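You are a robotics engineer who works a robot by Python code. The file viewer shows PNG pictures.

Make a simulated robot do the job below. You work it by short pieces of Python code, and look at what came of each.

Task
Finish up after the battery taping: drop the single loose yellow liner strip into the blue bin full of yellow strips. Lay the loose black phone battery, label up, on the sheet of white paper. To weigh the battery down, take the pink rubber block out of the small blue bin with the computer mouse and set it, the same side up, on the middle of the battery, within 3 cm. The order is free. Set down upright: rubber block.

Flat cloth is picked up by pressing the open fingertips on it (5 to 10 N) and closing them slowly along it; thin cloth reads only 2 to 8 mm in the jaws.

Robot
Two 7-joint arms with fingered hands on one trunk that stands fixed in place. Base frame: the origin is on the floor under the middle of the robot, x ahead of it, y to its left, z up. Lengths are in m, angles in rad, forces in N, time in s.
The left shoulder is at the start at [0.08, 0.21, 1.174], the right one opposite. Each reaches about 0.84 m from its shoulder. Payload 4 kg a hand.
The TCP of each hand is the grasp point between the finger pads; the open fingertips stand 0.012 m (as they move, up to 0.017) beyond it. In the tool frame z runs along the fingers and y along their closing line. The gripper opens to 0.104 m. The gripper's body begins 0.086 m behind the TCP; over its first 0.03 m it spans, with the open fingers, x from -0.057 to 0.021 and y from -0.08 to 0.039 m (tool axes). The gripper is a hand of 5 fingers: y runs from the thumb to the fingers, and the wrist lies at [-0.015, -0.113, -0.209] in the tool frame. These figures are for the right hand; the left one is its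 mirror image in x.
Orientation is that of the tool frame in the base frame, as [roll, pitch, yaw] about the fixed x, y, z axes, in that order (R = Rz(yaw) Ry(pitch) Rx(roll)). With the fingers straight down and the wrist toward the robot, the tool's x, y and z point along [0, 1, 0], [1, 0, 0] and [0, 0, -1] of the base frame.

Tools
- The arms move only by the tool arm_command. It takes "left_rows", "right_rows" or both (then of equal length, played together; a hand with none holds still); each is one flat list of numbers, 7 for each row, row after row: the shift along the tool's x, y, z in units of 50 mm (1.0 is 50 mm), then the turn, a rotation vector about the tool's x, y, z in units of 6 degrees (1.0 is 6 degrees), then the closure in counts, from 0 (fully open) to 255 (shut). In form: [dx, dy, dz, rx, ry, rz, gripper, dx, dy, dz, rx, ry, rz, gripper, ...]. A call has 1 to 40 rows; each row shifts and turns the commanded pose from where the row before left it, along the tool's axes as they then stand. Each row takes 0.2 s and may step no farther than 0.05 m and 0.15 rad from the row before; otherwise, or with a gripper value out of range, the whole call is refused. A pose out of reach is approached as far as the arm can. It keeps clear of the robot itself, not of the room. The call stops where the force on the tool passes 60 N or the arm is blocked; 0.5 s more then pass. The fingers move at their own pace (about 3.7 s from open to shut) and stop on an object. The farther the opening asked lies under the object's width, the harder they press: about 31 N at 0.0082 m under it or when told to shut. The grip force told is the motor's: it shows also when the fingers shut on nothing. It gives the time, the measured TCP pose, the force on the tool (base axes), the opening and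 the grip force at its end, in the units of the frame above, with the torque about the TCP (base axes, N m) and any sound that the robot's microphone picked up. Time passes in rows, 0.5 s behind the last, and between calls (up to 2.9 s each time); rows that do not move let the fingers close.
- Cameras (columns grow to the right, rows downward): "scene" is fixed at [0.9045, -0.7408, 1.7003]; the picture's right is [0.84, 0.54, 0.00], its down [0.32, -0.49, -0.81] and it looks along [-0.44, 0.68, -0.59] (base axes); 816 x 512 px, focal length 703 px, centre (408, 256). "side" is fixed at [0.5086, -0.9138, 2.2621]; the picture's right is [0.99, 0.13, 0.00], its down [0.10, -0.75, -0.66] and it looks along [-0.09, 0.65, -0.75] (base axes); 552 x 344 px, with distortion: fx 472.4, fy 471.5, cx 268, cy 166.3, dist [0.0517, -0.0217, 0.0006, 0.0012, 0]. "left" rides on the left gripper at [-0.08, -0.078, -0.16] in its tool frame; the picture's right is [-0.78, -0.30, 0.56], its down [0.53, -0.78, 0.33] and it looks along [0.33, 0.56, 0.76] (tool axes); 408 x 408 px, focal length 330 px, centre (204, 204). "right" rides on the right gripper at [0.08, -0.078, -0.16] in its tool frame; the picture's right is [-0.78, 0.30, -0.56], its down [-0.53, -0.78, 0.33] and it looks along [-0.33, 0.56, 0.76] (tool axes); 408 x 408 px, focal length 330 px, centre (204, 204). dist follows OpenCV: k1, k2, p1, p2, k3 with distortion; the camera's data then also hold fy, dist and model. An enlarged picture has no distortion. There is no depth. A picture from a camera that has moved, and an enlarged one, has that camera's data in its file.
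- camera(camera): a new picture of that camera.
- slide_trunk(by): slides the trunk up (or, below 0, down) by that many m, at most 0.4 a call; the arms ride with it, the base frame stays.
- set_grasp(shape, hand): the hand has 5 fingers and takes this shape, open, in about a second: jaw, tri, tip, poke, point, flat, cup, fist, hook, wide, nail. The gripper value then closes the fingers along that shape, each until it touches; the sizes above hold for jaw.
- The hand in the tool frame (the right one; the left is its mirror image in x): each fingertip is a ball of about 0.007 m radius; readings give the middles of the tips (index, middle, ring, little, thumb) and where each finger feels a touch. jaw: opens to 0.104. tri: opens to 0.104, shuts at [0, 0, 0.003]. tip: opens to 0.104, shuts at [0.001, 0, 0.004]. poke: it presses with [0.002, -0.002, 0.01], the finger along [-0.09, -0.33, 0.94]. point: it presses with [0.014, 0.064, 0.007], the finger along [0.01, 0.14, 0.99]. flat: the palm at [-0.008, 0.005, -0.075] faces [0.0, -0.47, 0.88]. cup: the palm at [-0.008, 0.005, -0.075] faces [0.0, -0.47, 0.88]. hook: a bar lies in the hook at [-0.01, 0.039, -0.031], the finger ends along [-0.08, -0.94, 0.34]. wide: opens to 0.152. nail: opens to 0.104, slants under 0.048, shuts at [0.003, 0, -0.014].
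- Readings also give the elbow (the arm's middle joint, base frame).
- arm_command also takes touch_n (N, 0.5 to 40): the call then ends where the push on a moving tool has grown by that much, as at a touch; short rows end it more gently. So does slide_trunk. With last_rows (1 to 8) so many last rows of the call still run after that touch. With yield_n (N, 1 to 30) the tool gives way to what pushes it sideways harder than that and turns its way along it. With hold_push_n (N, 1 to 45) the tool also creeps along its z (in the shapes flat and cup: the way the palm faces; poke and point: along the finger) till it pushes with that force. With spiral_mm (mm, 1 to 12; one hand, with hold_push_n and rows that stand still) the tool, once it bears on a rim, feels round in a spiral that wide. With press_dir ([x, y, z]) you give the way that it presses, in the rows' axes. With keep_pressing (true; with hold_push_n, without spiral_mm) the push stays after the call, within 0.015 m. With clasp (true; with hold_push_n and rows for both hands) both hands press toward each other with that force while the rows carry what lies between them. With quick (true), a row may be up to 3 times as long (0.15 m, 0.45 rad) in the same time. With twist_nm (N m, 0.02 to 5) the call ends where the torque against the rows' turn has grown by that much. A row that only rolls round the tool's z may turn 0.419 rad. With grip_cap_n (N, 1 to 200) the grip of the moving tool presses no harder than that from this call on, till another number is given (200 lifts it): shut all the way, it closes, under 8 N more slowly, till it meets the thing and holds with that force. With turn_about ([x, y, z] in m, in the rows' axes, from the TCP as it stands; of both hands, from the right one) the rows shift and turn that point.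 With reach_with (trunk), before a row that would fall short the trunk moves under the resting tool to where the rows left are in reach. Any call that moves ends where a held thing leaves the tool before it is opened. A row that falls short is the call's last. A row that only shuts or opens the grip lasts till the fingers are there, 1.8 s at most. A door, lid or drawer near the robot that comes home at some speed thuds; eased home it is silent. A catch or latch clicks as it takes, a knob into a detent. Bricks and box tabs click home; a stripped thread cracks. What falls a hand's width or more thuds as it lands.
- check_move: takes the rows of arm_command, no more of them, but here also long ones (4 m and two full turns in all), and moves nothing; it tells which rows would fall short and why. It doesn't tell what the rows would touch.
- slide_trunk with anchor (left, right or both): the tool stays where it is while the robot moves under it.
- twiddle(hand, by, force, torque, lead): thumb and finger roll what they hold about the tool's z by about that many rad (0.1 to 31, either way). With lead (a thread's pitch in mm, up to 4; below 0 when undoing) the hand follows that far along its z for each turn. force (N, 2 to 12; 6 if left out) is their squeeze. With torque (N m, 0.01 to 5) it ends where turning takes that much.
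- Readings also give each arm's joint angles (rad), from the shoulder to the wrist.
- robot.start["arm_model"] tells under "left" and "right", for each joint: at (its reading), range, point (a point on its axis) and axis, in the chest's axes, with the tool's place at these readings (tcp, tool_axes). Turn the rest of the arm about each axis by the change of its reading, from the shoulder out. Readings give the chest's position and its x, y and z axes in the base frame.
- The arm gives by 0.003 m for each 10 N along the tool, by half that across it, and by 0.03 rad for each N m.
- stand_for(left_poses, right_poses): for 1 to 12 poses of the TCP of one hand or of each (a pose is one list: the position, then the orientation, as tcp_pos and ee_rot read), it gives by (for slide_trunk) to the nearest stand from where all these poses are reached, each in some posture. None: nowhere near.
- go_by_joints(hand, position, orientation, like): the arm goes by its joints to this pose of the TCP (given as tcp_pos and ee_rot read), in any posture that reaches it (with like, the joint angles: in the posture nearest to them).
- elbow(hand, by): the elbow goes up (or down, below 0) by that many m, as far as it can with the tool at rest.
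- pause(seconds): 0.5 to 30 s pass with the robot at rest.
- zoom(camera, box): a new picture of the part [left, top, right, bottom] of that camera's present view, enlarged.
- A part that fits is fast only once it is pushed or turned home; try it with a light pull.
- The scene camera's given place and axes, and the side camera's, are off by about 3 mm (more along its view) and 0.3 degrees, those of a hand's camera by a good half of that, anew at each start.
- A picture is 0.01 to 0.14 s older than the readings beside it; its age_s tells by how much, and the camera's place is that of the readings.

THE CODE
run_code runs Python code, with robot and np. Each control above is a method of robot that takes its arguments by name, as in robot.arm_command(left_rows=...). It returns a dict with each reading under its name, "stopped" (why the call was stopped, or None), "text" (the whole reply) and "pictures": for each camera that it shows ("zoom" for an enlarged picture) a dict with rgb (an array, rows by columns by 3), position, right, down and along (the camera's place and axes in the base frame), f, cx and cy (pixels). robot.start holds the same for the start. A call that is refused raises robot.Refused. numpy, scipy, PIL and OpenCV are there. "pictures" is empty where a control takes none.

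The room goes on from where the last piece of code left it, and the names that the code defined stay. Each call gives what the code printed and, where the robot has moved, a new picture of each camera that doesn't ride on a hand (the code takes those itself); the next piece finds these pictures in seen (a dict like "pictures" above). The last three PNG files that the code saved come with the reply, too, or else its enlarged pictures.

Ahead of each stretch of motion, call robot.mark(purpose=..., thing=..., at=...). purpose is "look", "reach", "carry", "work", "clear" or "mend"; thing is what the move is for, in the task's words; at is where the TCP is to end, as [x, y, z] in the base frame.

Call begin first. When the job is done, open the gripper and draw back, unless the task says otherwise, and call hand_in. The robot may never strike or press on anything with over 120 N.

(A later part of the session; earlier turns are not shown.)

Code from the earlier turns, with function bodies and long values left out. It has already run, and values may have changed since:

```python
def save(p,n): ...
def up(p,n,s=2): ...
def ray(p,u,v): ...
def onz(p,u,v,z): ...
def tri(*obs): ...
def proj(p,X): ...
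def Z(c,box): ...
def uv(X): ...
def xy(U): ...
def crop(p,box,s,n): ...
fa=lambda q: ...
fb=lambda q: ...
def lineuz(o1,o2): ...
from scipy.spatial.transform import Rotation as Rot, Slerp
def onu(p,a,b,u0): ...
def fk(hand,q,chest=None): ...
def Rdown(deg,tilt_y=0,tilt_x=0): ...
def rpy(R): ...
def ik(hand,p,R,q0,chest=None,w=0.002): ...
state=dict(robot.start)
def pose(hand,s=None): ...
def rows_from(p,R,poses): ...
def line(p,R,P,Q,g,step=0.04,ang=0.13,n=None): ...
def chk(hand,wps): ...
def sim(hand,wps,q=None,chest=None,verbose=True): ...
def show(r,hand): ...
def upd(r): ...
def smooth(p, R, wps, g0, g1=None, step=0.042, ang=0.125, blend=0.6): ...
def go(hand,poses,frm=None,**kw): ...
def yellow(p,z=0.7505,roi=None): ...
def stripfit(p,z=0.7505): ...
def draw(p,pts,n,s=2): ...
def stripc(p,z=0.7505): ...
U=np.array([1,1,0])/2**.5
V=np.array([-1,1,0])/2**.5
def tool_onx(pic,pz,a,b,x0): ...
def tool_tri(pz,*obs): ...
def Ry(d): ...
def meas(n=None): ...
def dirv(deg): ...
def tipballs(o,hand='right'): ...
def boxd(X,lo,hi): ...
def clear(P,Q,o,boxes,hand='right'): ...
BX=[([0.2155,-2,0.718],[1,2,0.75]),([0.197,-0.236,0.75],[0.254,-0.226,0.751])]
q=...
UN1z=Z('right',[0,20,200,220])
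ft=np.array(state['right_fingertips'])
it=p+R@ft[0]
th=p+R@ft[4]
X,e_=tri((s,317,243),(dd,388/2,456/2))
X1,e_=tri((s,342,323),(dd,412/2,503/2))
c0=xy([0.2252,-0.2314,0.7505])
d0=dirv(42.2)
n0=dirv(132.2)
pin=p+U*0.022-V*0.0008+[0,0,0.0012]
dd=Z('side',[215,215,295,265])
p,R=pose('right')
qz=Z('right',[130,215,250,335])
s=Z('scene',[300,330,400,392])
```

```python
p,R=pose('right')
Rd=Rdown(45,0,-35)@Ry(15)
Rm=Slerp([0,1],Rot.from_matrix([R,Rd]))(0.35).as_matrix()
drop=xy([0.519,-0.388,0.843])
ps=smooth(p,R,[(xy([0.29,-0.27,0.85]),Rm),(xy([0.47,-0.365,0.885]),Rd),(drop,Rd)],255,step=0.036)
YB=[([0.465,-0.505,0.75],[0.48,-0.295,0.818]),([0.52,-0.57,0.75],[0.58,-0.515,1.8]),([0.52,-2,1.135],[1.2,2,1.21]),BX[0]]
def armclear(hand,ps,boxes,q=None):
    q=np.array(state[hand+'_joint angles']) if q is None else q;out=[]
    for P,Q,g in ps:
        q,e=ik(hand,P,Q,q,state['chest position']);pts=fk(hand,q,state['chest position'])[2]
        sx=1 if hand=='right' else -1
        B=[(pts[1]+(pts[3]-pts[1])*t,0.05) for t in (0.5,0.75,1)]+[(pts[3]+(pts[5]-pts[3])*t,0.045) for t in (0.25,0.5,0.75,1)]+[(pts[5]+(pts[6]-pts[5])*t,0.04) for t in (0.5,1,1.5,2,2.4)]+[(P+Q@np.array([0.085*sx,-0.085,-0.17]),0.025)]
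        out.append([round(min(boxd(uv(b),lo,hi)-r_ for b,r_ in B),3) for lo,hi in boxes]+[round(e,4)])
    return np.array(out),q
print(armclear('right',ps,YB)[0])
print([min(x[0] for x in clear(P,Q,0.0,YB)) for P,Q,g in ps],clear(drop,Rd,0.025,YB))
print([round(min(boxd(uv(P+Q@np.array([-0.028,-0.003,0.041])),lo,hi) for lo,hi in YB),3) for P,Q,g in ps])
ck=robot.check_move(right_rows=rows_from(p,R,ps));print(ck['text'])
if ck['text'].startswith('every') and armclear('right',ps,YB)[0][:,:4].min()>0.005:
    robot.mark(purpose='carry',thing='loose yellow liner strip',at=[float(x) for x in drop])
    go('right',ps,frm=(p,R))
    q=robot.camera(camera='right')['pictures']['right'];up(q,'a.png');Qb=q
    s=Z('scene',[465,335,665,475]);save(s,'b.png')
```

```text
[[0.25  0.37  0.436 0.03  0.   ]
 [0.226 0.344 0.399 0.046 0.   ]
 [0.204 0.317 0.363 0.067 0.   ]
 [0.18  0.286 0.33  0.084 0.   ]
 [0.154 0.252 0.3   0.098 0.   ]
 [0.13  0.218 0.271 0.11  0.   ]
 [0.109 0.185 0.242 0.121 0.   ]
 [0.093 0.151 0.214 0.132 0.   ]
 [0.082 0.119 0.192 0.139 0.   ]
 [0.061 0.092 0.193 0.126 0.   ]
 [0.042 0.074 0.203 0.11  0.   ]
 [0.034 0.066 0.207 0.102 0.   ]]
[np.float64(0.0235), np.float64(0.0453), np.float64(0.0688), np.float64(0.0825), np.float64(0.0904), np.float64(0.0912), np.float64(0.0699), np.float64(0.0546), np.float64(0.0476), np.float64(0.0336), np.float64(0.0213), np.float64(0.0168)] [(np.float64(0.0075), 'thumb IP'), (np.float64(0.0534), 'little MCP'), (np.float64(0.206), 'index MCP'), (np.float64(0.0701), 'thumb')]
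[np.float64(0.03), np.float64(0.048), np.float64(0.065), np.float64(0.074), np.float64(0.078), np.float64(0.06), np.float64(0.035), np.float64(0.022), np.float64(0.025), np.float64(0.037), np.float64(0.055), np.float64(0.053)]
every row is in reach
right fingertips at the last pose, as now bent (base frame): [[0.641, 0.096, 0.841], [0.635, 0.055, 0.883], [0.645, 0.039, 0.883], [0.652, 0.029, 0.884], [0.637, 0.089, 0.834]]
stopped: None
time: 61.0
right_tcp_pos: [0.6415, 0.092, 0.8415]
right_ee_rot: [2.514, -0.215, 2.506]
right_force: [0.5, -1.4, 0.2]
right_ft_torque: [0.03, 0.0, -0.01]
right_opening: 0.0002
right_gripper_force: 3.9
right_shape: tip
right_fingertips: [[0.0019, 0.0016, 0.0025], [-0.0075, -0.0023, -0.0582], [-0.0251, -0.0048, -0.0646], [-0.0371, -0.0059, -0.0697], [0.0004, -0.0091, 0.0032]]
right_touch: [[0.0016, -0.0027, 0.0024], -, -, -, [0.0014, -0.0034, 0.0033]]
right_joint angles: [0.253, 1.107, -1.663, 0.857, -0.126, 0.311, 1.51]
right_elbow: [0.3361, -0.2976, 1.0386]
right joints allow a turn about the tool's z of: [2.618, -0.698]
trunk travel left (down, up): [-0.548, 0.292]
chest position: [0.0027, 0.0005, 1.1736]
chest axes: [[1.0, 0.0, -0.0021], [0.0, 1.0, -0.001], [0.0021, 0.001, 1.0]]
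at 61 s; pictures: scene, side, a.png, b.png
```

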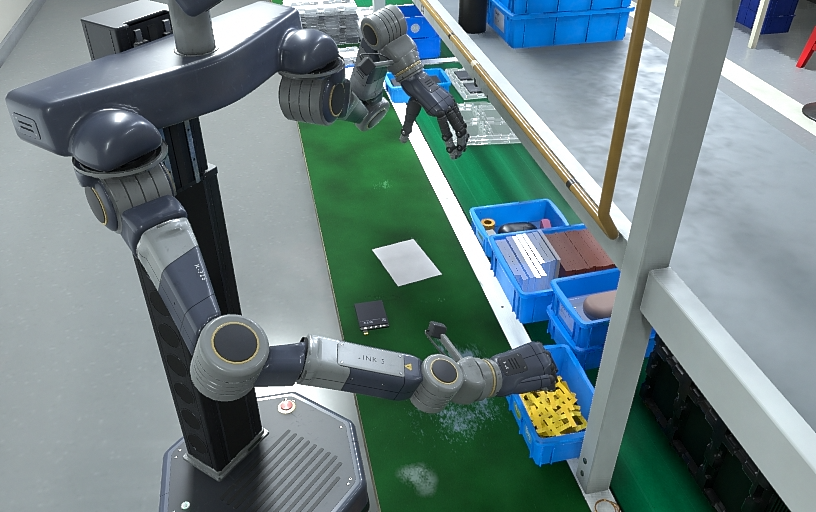

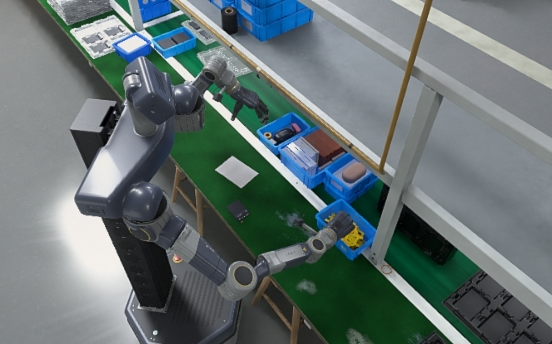

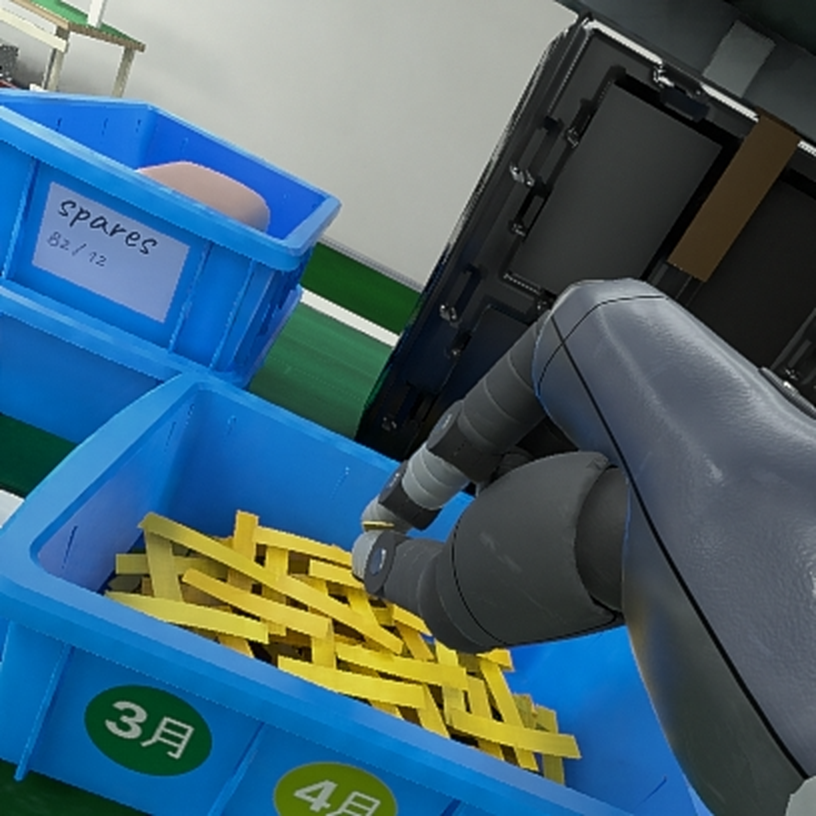

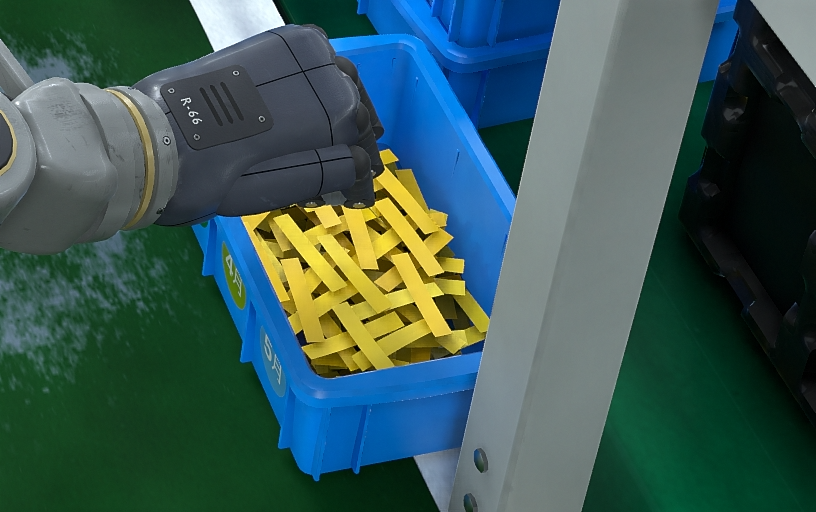

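```python
p,R=pose('right')
robot.mark(purpose='clear',thing='loose yellow liner strip',at=[float(x) for x in p])
go('right',[(p,R,212)],frm=(p,R),grip_cap_n=30)
q=robot.camera(camera='right')['pictures']['right'];up(q,'a.png');Qb2=q
s=Z('scene',[465,335,665,475]);save(s,'b.png')
Rb=Rdown(45)
bat=xy([0.2808,-0.069,0.782])
ps=smooth(p,R,[(xy([0.49,-0.375,0.878]),R@Rot.from_euler('x',4,degrees=True).as_matrix()),(xy([0.3,-0.1,0.83]),Rb),(bat,Rb)],76)
print([min(x[0] for x in clear(P,Q,min(0.073,0.018+0.0056*(k+2)),YB)) for k,(P,Q,g) in enumerate(ps)])
ck=robot.check_move(right_rows=rows_from(p,R,ps+[(bat-[0,0,0.022],Rb,0),(bat,Rb,0),(np.array([0.205,0.347,0.785]),Rdown(57),0),(np.array([0.205,0.347,0.76]),Rdown(57),0)]));print(ck['text'])
```

```text
stopped: None
time: 62.5
right_tcp_pos: [0.6414, 0.0918, 0.8416]
right_ee_rot: [2.514, -0.214, 2.505]
right_force: [-0.1, 0.5, -0.2]
right_mean force: [0.11, -0.07, -0.09]
right_ft_torque: [-0.02, -0.02, -0.01]
right_opening: 0.0168
right_gripper_force: 0.0
right_shape: tip
right_fingertips: [[-0.0004, 0.0152, 0.0042], [-0.0079, -0.0041, -0.0483], [-0.0247, -0.0054, -0.0581], [-0.0356, -0.0078, -0.0629], [-0.0003, -0.0168, 0.0033]]
right_joint angles: [0.253, 1.107, -1.663, 0.859, -0.126, 0.307, 1.508]
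right_elbow: [0.3383, -0.2982, 1.0413]
right joints allow a turn about the tool's z of: [2.618, -0.698]
trunk travel left (down, up): [-0.548, 0.292]
chest position: [0.0027, 0.0004, 1.1736]
chest axes: [[1.0, 0.0, -0.0021], [0.0, 1.0, -0.001], [0.0021, 0.001, 1.0]]
[np.float64(0.0164), np.float64(0.0316), np.float64(0.037), np.float64(0.0476), np.float64(0.0483), np.float64(0.0684), np.float64(0.0791), np.float64(0.0755), np.float64(0.0724), np.float64(0.0692), np.float64(0.0526), np.float64(0.0302), np.float64(0.0195)]
every row is in reach
right fingertips at the last pose, as now bent (base frame): [[0.213, 0.36, 0.757], [0.209, 0.339, 0.809], [0.222, 0.328, 0.819], [0.231, 0.32, 0.824], [0.195, 0.332, 0.758]]
at 62 s; pictures: scene, side, a.png, b.png
```

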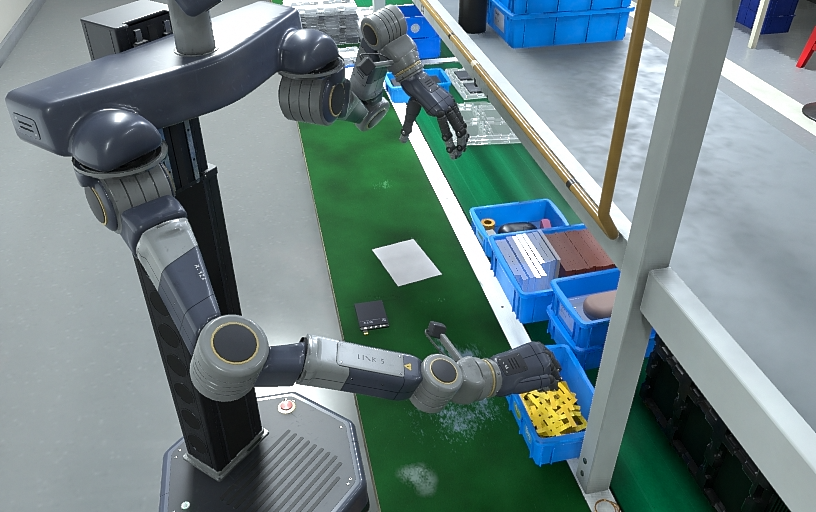

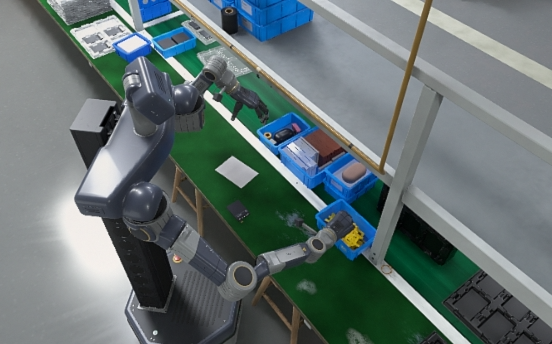

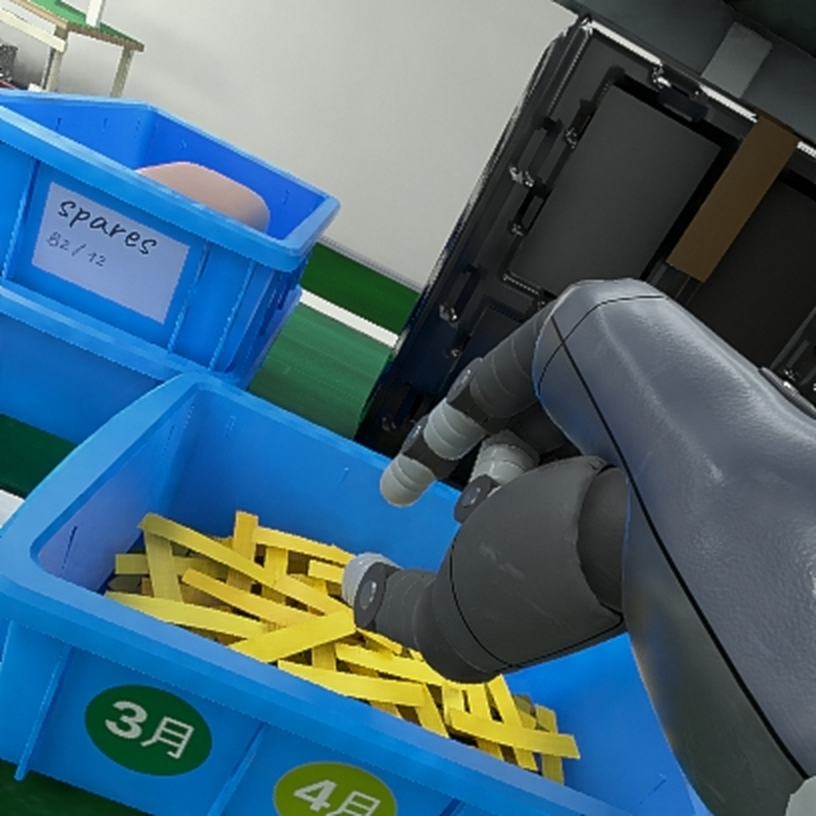

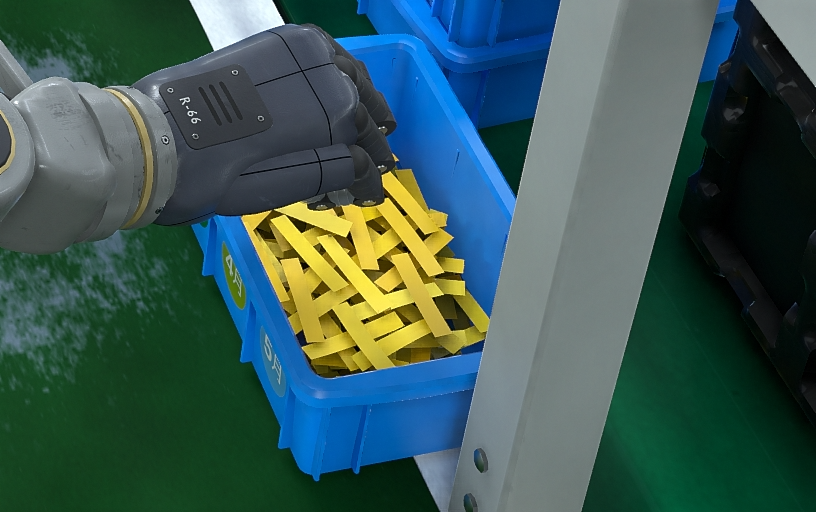

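```python
robot.mark(purpose='reach',thing='loose black phone battery',at=[float(bat[0]),float(bat[1]),0.761])
go('right',ps,frm=(p,R))
q=robot.camera(camera='right')['pictures']['right'];up(q,'a.png')
qb=Z('right',[50,140,310,400]);up(qb,'b.png')
s=Z('scene',[465,335,665,475]);save(s,'c.png')
```

```text
stopped: None
time: 65.6
right_tcp_pos: [0.2445, 0.1492, 0.7836]
right_ee_rot: [-3.14, 0.006, 2.357]
right_force: [0.6, -0.5, 0.2]
right_ft_torque: [0.03, 0.01, -0.02]
right_opening: 0.0748
right_gripper_force: 0.0
right_shape: tip
right_fingertips: [[-0.0003, 0.0428, 0.0037], [-0.009, -0.0046, -0.0469], [-0.0253, -0.0066, -0.055], [-0.0371, -0.0081, -0.0622], [0.0002, -0.0454, 0.0032]]
right_joint angles: [-0.433, 1.524, -2.265, 1.826, 0.552, -1.072, 2.004]
right_elbow: [0.3594, -0.0965, 1.1728]
right joints allow a turn about the tool's z of: [1.92, -4.712]
trunk travel left (down, up): [-0.548, 0.292]
chest position: [0.0025, 0.0007, 1.1724]
chest axes: [[1.0, 0.0, -0.0015], [0.0, 1.0, -0.0017], [0.0015, 0.0017, 1.0]]
at 66 s; pictures: scene, side, a.png, b.png, c.png
```

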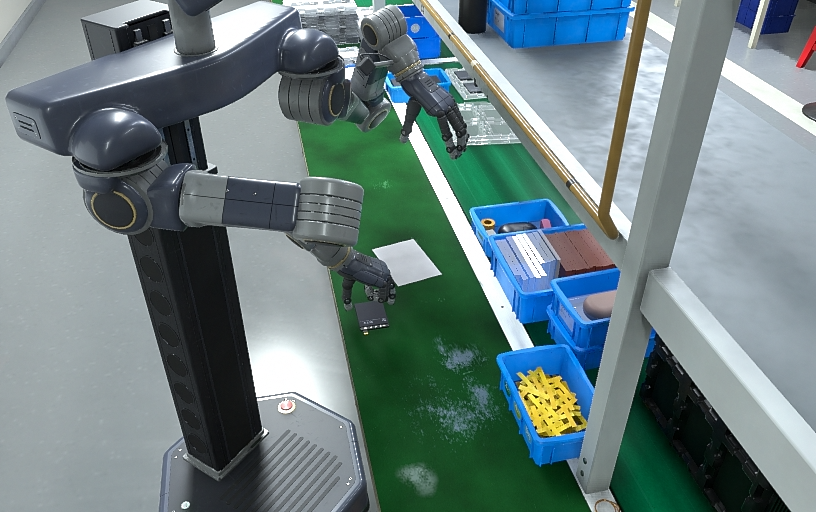

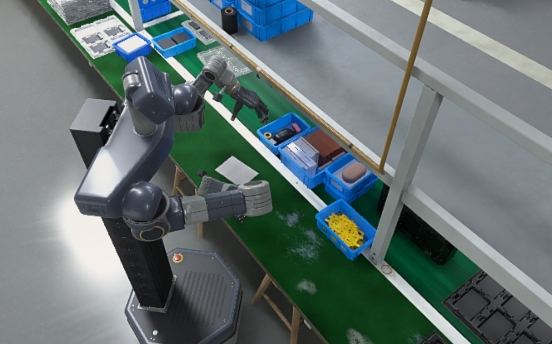

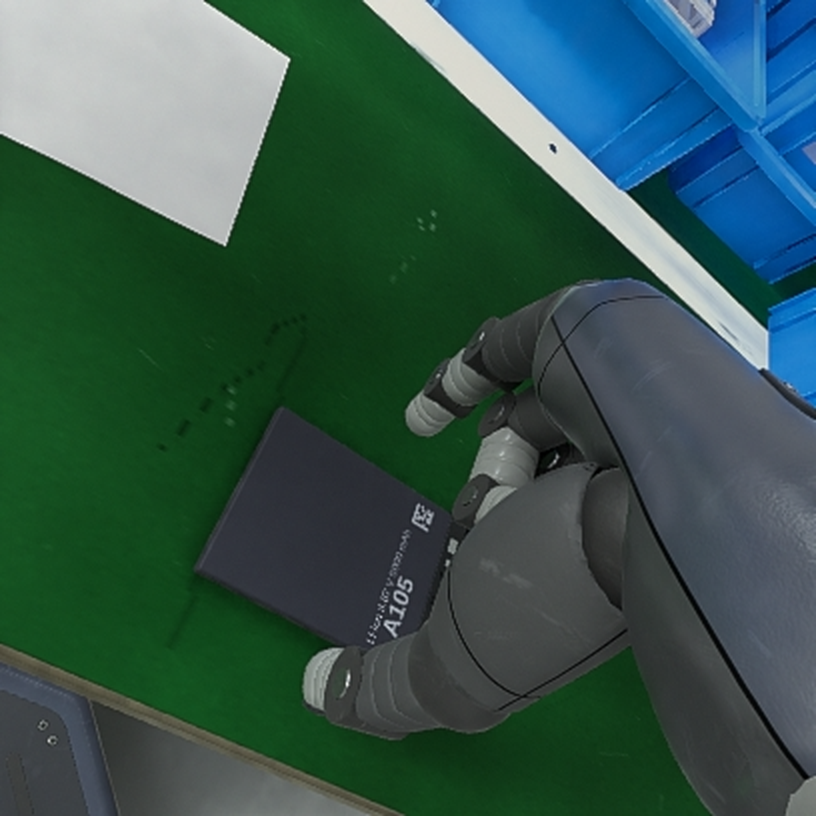

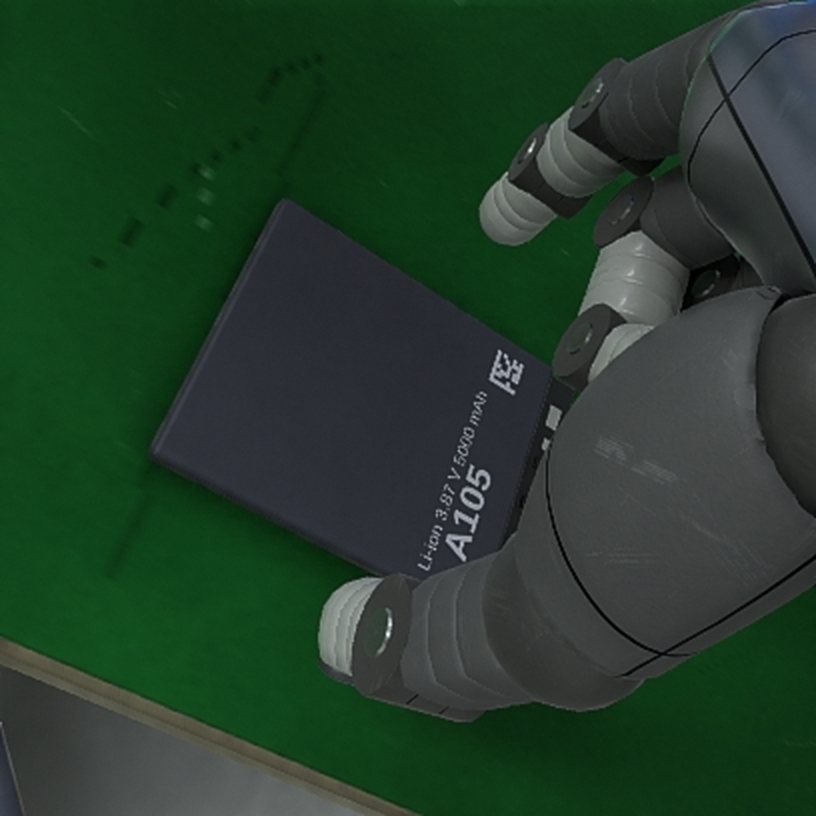

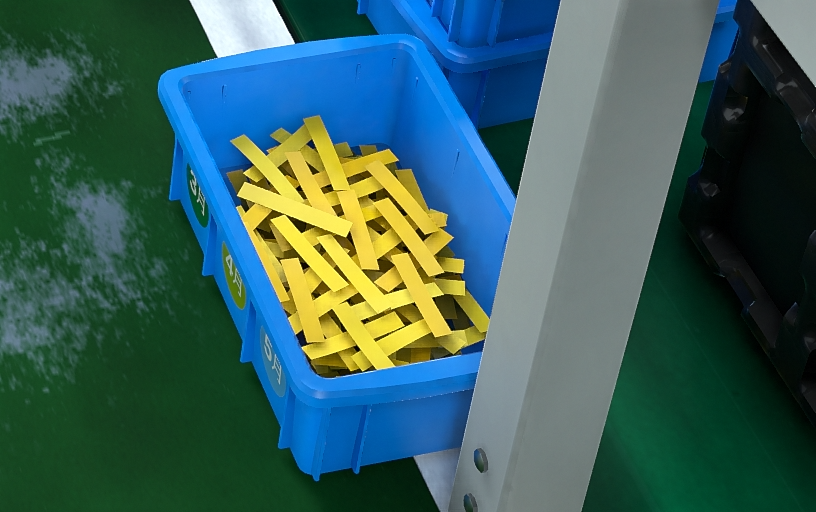

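```python
p,R=pose('right')
A_=uv(onz(qb,285/2,198/2,0.755));B_=uv(onz(qb,153/2,456/2,0.755));C_=uv(onz(qb,552/2,367/2,0.755));print(A_,B_,C_,uv(p))
print('paper',onz(q,291/2,60/2,0.751),onz(q,226/2,245/2,0.751))
bc=np.array([(A_[0]+B_[0])/2,(A_[1]+B_[1])/2-0.0393,0.7615]);print(bc)
tgt=xy(bc)
robot.mark(purpose='reach',thing='loose black phone battery',at=[float(x) for x in tgt])
go('right',[(tgt+[0,0,0.012],Rb,86),(tgt+[0,0,0.004],Rb,86)]+[(tgt+[0,0,0.0015],Rb,86)]*5,frm=(p,R),hold_push_n=4)
qb1=Z('right',[80,130,320,370]);up(qb1,'a.png')
s=Z('scene',[330,285,420,341]);save(s,'b.png')
```

```text
[ 0.3109 -0.0277  0.755 ] [ 0.2513 -0.0281  0.755 ] [ 0.3115 -0.1028  0.755 ] [ 0.2784 -0.0674  0.7836]
paper [0.2986 0.3508 0.751 ] [0.2409 0.2627 0.751 ]
[ 0.2811 -0.0672  0.7615]
stopped: None
time: 67.5
right_tcp_pos: [0.2468, 0.152, 0.7618]
right_ee_rot: [3.14, -0.006, 2.357]
right_force: [0.4, -0.1, 1.4]
right_mean force: [-0.02, -0.25, 4.1]
right_ft_torque: [0.08, -0.04, 0.01]
right_opening: 0.0733
right_gripper_force: 2.1
right_shape: tip
right_fingertips: [[-0.0003, 0.0428, 0.0037], [-0.009, -0.0046, -0.0469], [-0.0253, -0.0066, -0.055], [-0.0371, -0.0081, -0.0622], [-0.0006, -0.0423, 0.0028]]
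right_touch: [[0.003, 0.0474, 0.0117], -, -, -, -]
right_joint angles: [-0.428, 1.452, -2.286, 1.768, 0.485, -1.051, 2.011]
right_elbow: [0.3612, -0.0984, 1.1519]
right joints allow a turn about the tool's z of: [1.92, -6.283]
trunk travel left (down, up): [-0.548, 0.292]
chest position: [0.0024, 0.0007, 1.1724]
chest axes: [[1.0, 0.0001, -0.0013], [-0.0001, 1.0, -0.0016], [0.0013, 0.0016, 1.0]]
at 67 s; pictures: scene, side, a.png, b.png
```

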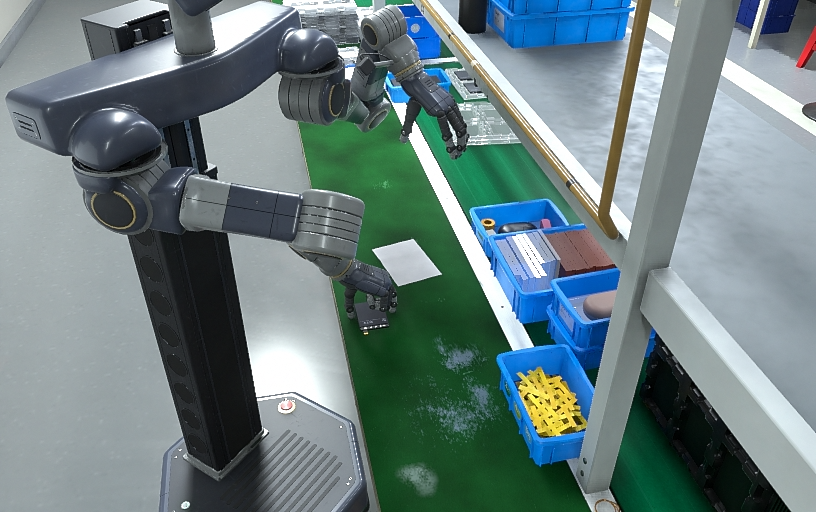

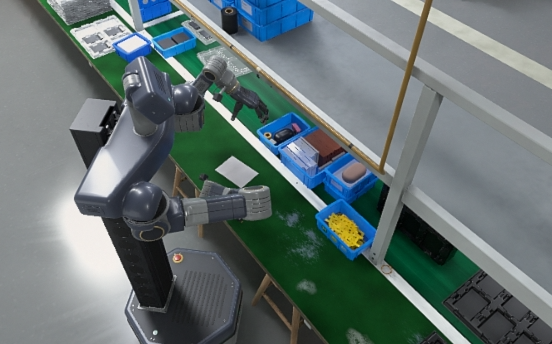

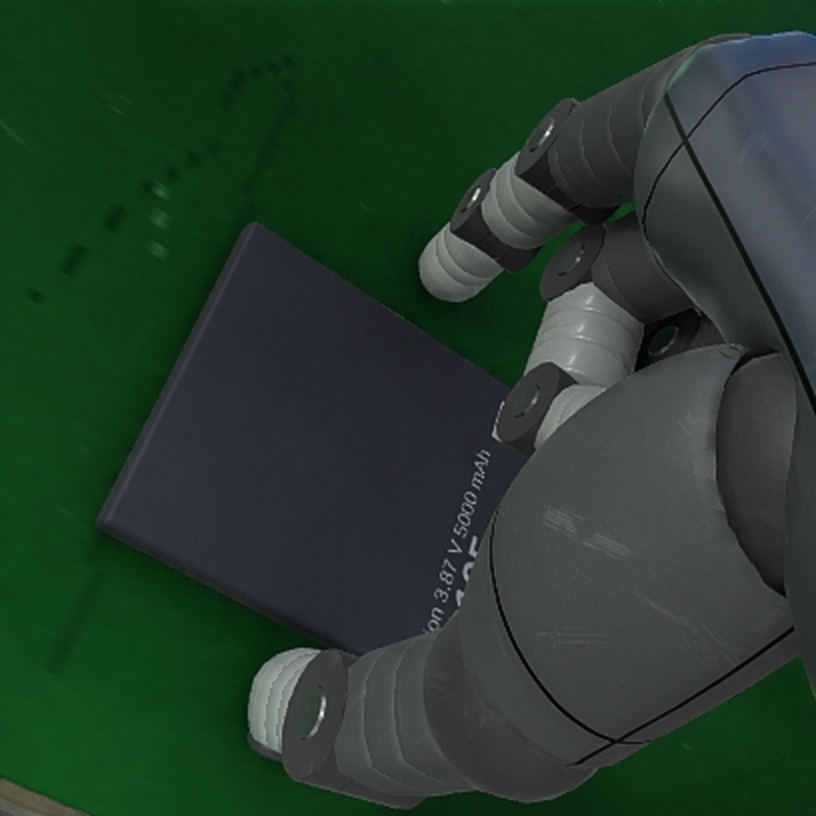

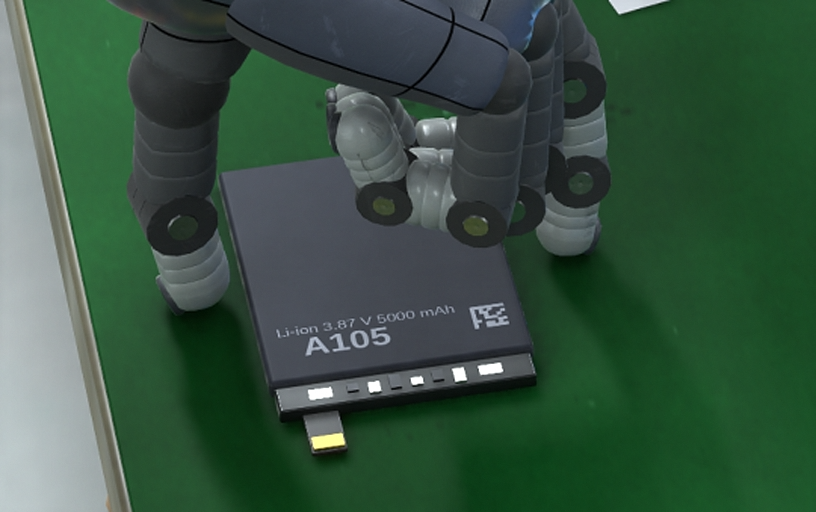

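```python
r=upd(robot.arm_command(right_rows=[-0.015,0,0.014,-0.8/6,0,0,92]+[0,0,0,0,0,0,92]*2+[0,0,0,0,0,0,255]*3,hold_push_n=4.5,grip_cap_n=8));show(r,'right')
qb2=Z('right',[80,130,320,370]);up(qb2,'a.png')
if 0.048<r['right_opening']<0.062:
    p,R=pose('right')
    robot.mark(purpose='carry',thing='loose black phone battery',at=[0.205,0.347,0.762])
    go('right',[(p+[0,0,dz],R,255) for dz in (0.003,0.009,0.016)],frm=(p,R))
    qb3=Z('right',[80,130,320,370]);up(qb3,'b.png')
s=Z('scene',[330,280,420,336]);save(s,'c.png')
```

```text
stopped: None
time: 69.0
right_tcp_pos: [0.2461, 0.1519, 0.7613]
right_ee_rot: [3.133, -0.006, 2.362]
right_force: [-1.4, -1.0, 4.9]
right_mean force: [-1.34, -0.78, 5.33]
right_ft_torque: [-0.05, 0.05, -0.01]
right_opening: 0.0528
right_gripper_force: 5.1
right_shape: tip
right_fingertips: [[0.0005, 0.0326, 0.0037], [-0.009, -0.0045, -0.0539], [-0.0252, -0.0062, -0.0605], [-0.036, -0.0064, -0.067], [0.0004, -0.0368, 0.0024]]
right_touch: [[0.0013, 0.0287, 0.0067], -, -, -, [0.0018, -0.0313, 0.0076]]
right_joint angles: [-0.426, 1.449, -2.288, 1.773, 0.468, -1.058, 2.018]
right_elbow: [0.3589, -0.0988, 1.1501]
right joints allow a turn about the tool's z of: [1.92, -6.283]
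trunk travel left (down, up): [-0.548, 0.292]
chest position: [0.0021, 0.0004, 1.1724]
chest axes: [[1.0, 0.0, -0.0011], [0.0, 1.0, -0.0013], [0.0011, 0.0013, 1.0]]
stopped: stopped in row 3 (right hand): the held thing left the tool; the commanded pose is now the measured one
time: 70.0
right_tcp_pos: [0.2465, 0.1519, 0.7763]
right_ee_rot: [3.132, -0.004, 2.36]
right_force: [0.4, -0.7, 0.0]
right_ft_torque: [-0.01, 0.0, -0.02]
right_opening: 0.0309
right_gripper_force: 0.0
right_shape: tip
right_fingertips: [[0.0013, 0.0218, 0.0045], [-0.0093, -0.0043, -0.0493], [-0.0253, -0.0072, -0.0576], [-0.0372, -0.0082, -0.0641], [-0.0001, -0.0221, 0.0027]]
right_joint angles: [-0.414, 1.482, -2.262, 1.806, 0.501, -1.073, 1.995]
right_elbow: [0.3614, -0.1051, 1.1562]
right joints allow a turn about the tool's z of: [1.92, -5.061]
trunk travel left (down, up): [-0.548, 0.292]
chest position: [0.0025, 0.0007, 1.1724]
chest axes: [[1.0, 0.0, -0.0014], [0.0, 1.0, -0.0016], [0.0014, 0.0016, 1.0]]
stopped in row 3 (right hand): the held thing left the tool; the commanded pose is now the measured one
at 71 s; pictures: scene, side, a.png, b.png, c.png
```

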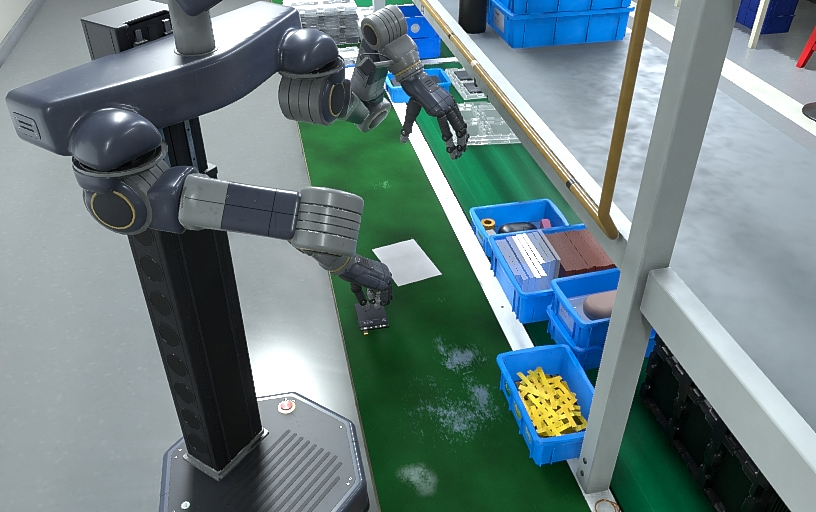

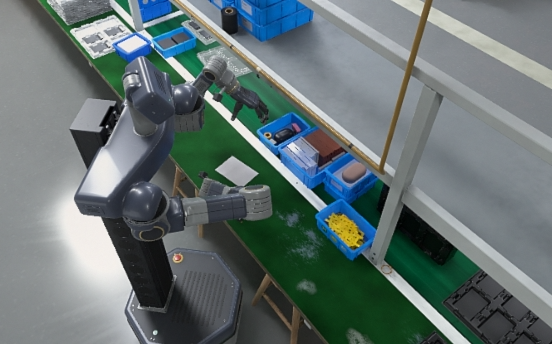

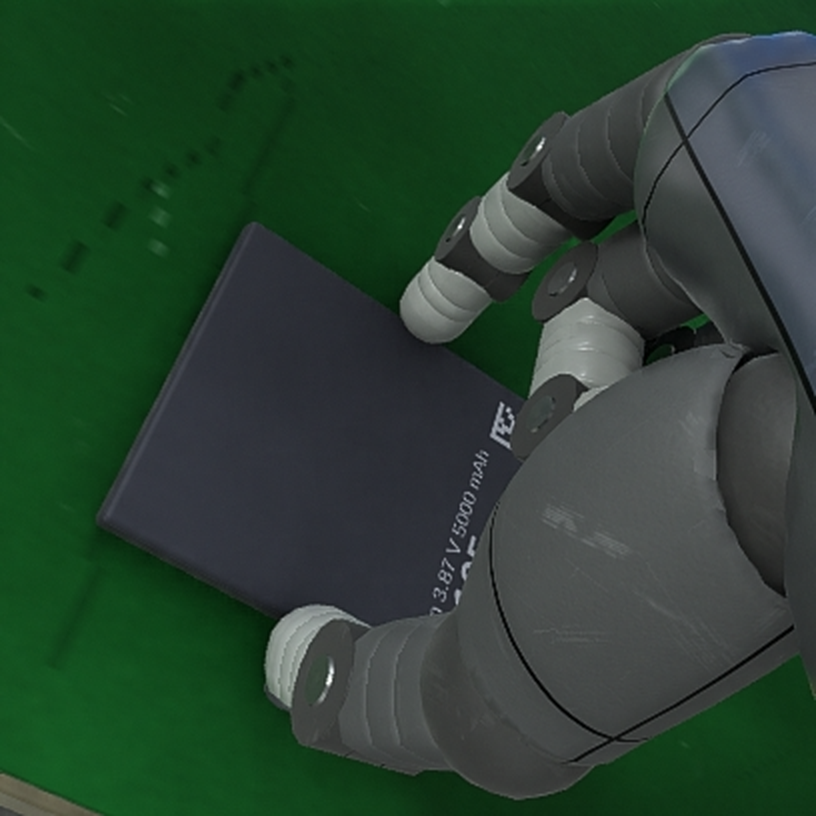

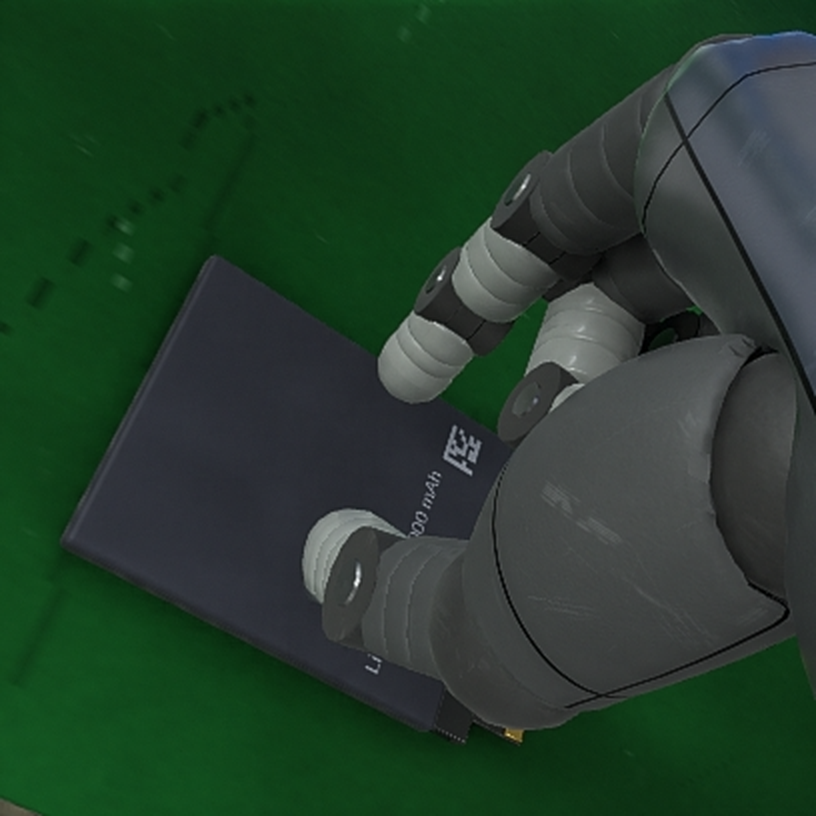

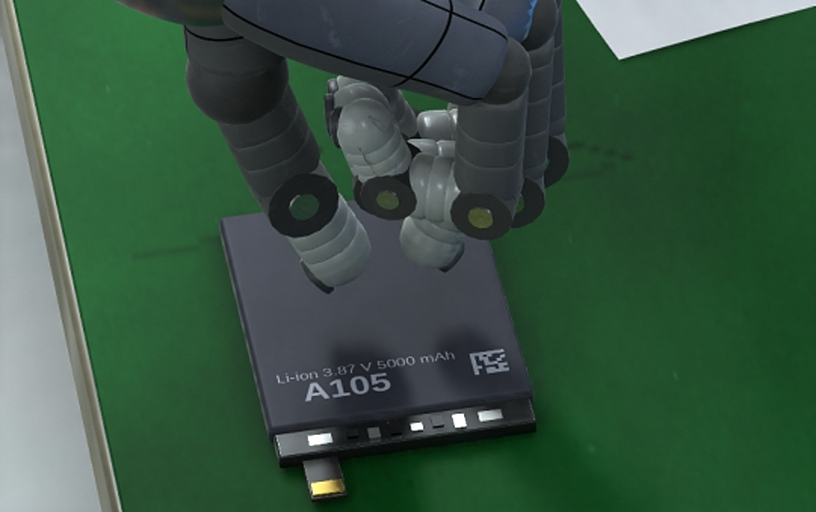

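```python
p,R=pose('right')
A_=uv(onz(qb3,216/2,254/2,0.755));B_=uv(onz(qb3,63/2,541/2,0.755));print(A_,B_,uv(p))
b0=np.array([(A_[0]+B_[0])/2,(A_[1]+B_[1])/2-0.039,0.7618]);print(b0)
rho=b0[0]-0.2255
def arc(deg,z=0.7618):
    t=np.radians(deg);return xy([b0[0]-rho*np.sin(t),b0[1]-rho+rho*np.cos(t),z]),Rdown(45+deg)
w=[arc(t) for t in range(0,91,10)]+[(xy([0.205,b0[1]-rho,0.757]),Rdown(135)),(xy([0.21,b0[1]-rho,0.785]),Rdown(135)),(np.array([0.188,0.358,0.785]),Rdown(57)),(np.array([0.188,0.358,0.762]),Rdown(57))]
sim('right',w);print(chk('right',w)['text'])
```

```text
[ 0.3122 -0.0295  0.755 ] [ 0.2529 -0.0287  0.755 ] [ 0.2817 -0.0669  0.7763]
[ 0.2825 -0.0681  0.7618]
[-0.43  1.45 -2.28  1.76  0.5  -1.05  1.99] 0.0 elbow uv [ 0.184 -0.325  1.149] wrist uv [ 0.169 -0.083  0.971]
[-0.38  1.48 -2.33  1.81  0.41 -0.92  1.93] 0.0 elbow uv [ 0.18  -0.336  1.16 ] wrist uv [ 0.163 -0.103  0.971]
[-0.34  1.52 -2.38  1.84  0.32 -0.78  1.86] 0.0 elbow uv [ 0.174 -0.348  1.172] wrist uv [ 0.162 -0.124  0.971]
[-0.29  1.56 -2.43  1.85  0.23 -0.63  1.79] 0.0 elbow uv [ 0.168 -0.358  1.183] wrist uv [ 0.163 -0.145  0.971]
[-0.25  1.59 -2.46  1.84  0.14 -0.46  1.72] 0.0 elbow uv [ 0.161 -0.368  1.193] wrist uv [ 0.169 -0.166  0.971]
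[-0.22  1.61 -2.49  1.82  0.05 -0.29  1.65] 0.0 elbow uv [ 0.155 -0.377  1.202] wrist uv [ 0.177 -0.185  0.971]
[-0.18  1.63 -2.5   1.79 -0.04 -0.12  1.58] 0.0 elbow uv [ 0.148 -0.384  1.207] wrist uv [ 0.189 -0.202  0.971]
[-0.16  1.64 -2.5   1.74 -0.11  0.06  1.5 ] 0.0 elbow uv [ 0.144 -0.39   1.21 ] wrist uv [ 0.204 -0.217  0.971]
[-0.14  1.64 -2.49  1.67 -0.18  0.24  1.42] 0.0 elbow uv [ 0.141 -0.393  1.21 ] wrist uv [ 0.221 -0.23   0.971]
[-0.14  1.64 -2.48  1.6  -0.23  0.41  1.33] 0.0 elbow uv [ 0.141 -0.393  1.209] wrist uv [ 0.241 -0.239  0.971]
[-0.12  1.63 -2.5   1.66 -0.25  0.35  1.32] 0.0 elbow uv [ 0.137 -0.399  1.207] wrist uv [ 0.22  -0.239  0.966]
[-0.12  1.72 -2.48  1.71 -0.23  0.38  1.35] 0.0 elbow uv [ 0.133 -0.398  1.232] wrist uv [ 0.225 -0.239  0.994]
[-1.12  1.62 -2.5   1.04  1.27 -0.62  1.62] 0.0 elbow uv [ 0.195 -0.118  1.203] wrist uv [0.278 0.082 0.994]
[-1.14  1.56 -2.51  0.99  1.24 -0.6   1.64] 0.0 elbow uv [ 0.195 -0.113  1.185] wrist uv [0.278 0.082 0.971]
every row is in reach
right fingertips at the last pose, as now bent (base frame): [[0.195, 0.367, 0.759], [0.195, 0.349, 0.81], [0.207, 0.338, 0.818], [0.216, 0.331, 0.824], [0.184, 0.349, 0.76]]
at 71 s; pictures: scene, side
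```

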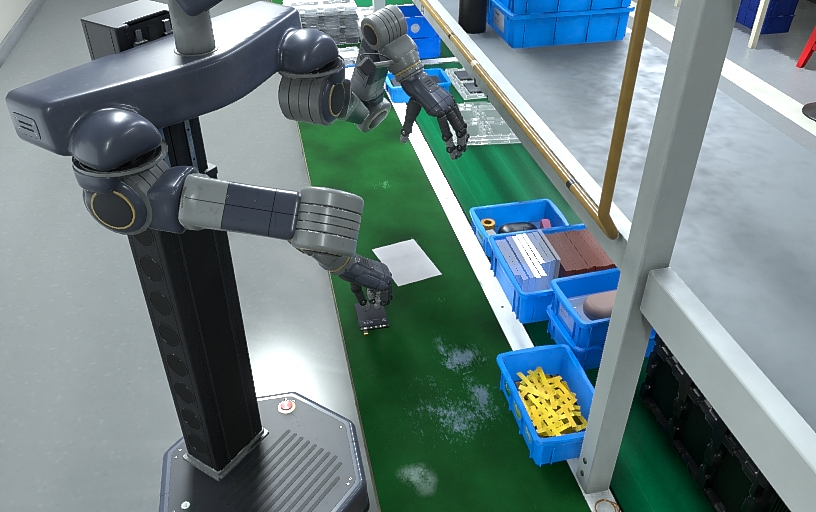

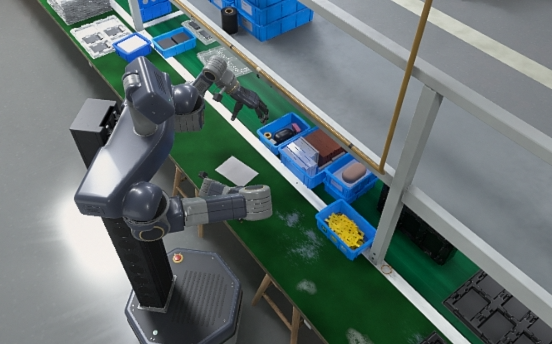

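```python
t0,R0_=arc(0)
robot.mark(purpose='mend',thing='loose black phone battery',at=[float(x) for x in t0])
go('right',[(t0+[0,0,0.012],R0_,84),(t0+[0,0,0.012],R0_,84)],frm=(p,R),grip_cap_n=30)
if state['right_opening']>0.064:
    go('right',[(t0+[0,0,0.005],R0_,84),(t0+[0,0,0.0005],R0_,90)]+[(t0+[0,0,0.0005],R0_,90)]*2+[(t0+[0,0,0.0005],R0_,128)]*2,hold_push_n=4,grip_cap_n=3)
    qa0=Z('right',[80,130,320,370]);up(qa0,'a.png')
    if 0.05<state['right_opening']<0.06:
        p,R=pose('right')
        robot.mark(purpose='work',thing='loose black phone battery',at=[float(x) for x in arc(90)[0]])
        go('right',[(*arc(t,p[2]),128) for t in (2,6,12,18,24,30,35,38)],frm=(p,R),hold_push_n=4)
        qa1=Z('right',[80,130,320,370]);up(qa1,'b.png')
s=Z('scene',[315,285,425,354]);save(s,'c.png')
```

```text
stopped: None
time: 71.9
right_tcp_pos: [0.2488, 0.1507, 0.7736]
right_ee_rot: [3.139, 0.0, 2.358]
right_force: [-0.5, -0.4, -0.7]
right_ft_torque: [-0.02, -0.01, -0.01]
right_opening: 0.067
right_gripper_force: 0.1
right_shape: tip
right_fingertips: [[-0.0002, 0.0407, 0.0036], [-0.0092, -0.0036, -0.0464], [-0.0248, -0.0073, -0.0552], [-0.0374, -0.0075, -0.0608], [0.0002, -0.0432, 0.0028]]
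right_joint angles: [-0.412, 1.48, -2.262, 1.796, 0.515, -1.063, 1.981]
right_elbow: [0.3614, -0.1051, 1.1562]
right joints allow a turn about the tool's z of: [1.92, -6.283]
trunk travel left (down, up): [-0.548, 0.292]
chest position: [0.0025, 0.0007, 1.1724]
chest axes: [[1.0, 0.0, -0.0015], [0.0, 1.0, -0.0016], [0.0015, 0.0016, 1.0]]
stopped: None
time: 74.2
right_tcp_pos: [0.2491, 0.1527, 0.7629]
right_ee_rot: [3.136, 0.0, 2.357]
right_force: [0.3, -0.6, 4.5]
right_mean force: [0.09, -0.08, 4.89]
right_ft_torque: [0.01, -0.01, -0.03]
right_opening: 0.0555
right_gripper_force: 2.6
right_shape: tip
right_fingertips: [[-0.0002, 0.0324, 0.0035], [-0.0081, -0.0024, -0.0524], [-0.0251, -0.0067, -0.06], [-0.036, -0.007, -0.0659], [-0.0011, -0.0374, 0.0033]]
right_touch: [[0.0022, 0.0341, 0.0111], -, -, -, [0.0028, -0.0383, 0.0087]]
right_joint angles: [-0.415, 1.438, -2.274, 1.763, 0.478, -1.059, 1.986]
right_elbow: [0.3614, -0.1024, 1.1456]
right joints allow a turn about the tool's z of: [1.92, -6.283]
trunk travel left (down, up): [-0.548, 0.292]
chest position: [0.0023, 0.0006, 1.1724]
chest axes: [[1.0, 0.0, -0.0013], [0.0, 1.0, -0.0015], [0.0013, 0.0015, 1.0]]
stopped: None
time: 76.3
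right_tcp_pos: [0.231, 0.1185, 0.7615]
right_ee_rot: [3.137, 0.003, 3.015]
right_force: [0.6, 2.4, 3.5]
right_ft_torque: [0.05, 0.01, -0.03]
right_opening: 0.0538
right_gripper_force: 2.8
right_shape: tip
right_fingertips: [[0.0, 0.0341, 0.0036], [-0.0081, -0.0024, -0.0524], [-0.0246, -0.007, -0.0607], [-0.0354, -0.0071, -0.0673], [0.0002, -0.0346, 0.0031]]
right_touch: [[-0.0004, 0.03, 0.0075], -, -, -, [-0.0006, -0.0321, 0.0072]]
right_joint angles: [-0.227, 1.552, -2.428, 1.852, 0.178, -0.517, 1.667]
right_elbow: [0.3748, -0.1543, 1.185]
right joints allow a turn about the tool's z of: [2.443, -5.76]
trunk travel left (down, up): [-0.548, 0.292]
chest position: [0.0026, 0.0006, 1.1724]
chest axes: [[1.0, 0.0, -0.0015], [0.0, 1.0, -0.0016], [0.0015, 0.0016, 1.0]]
at 76 s; pictures: scene, side, a.png, b.png, c.png
```

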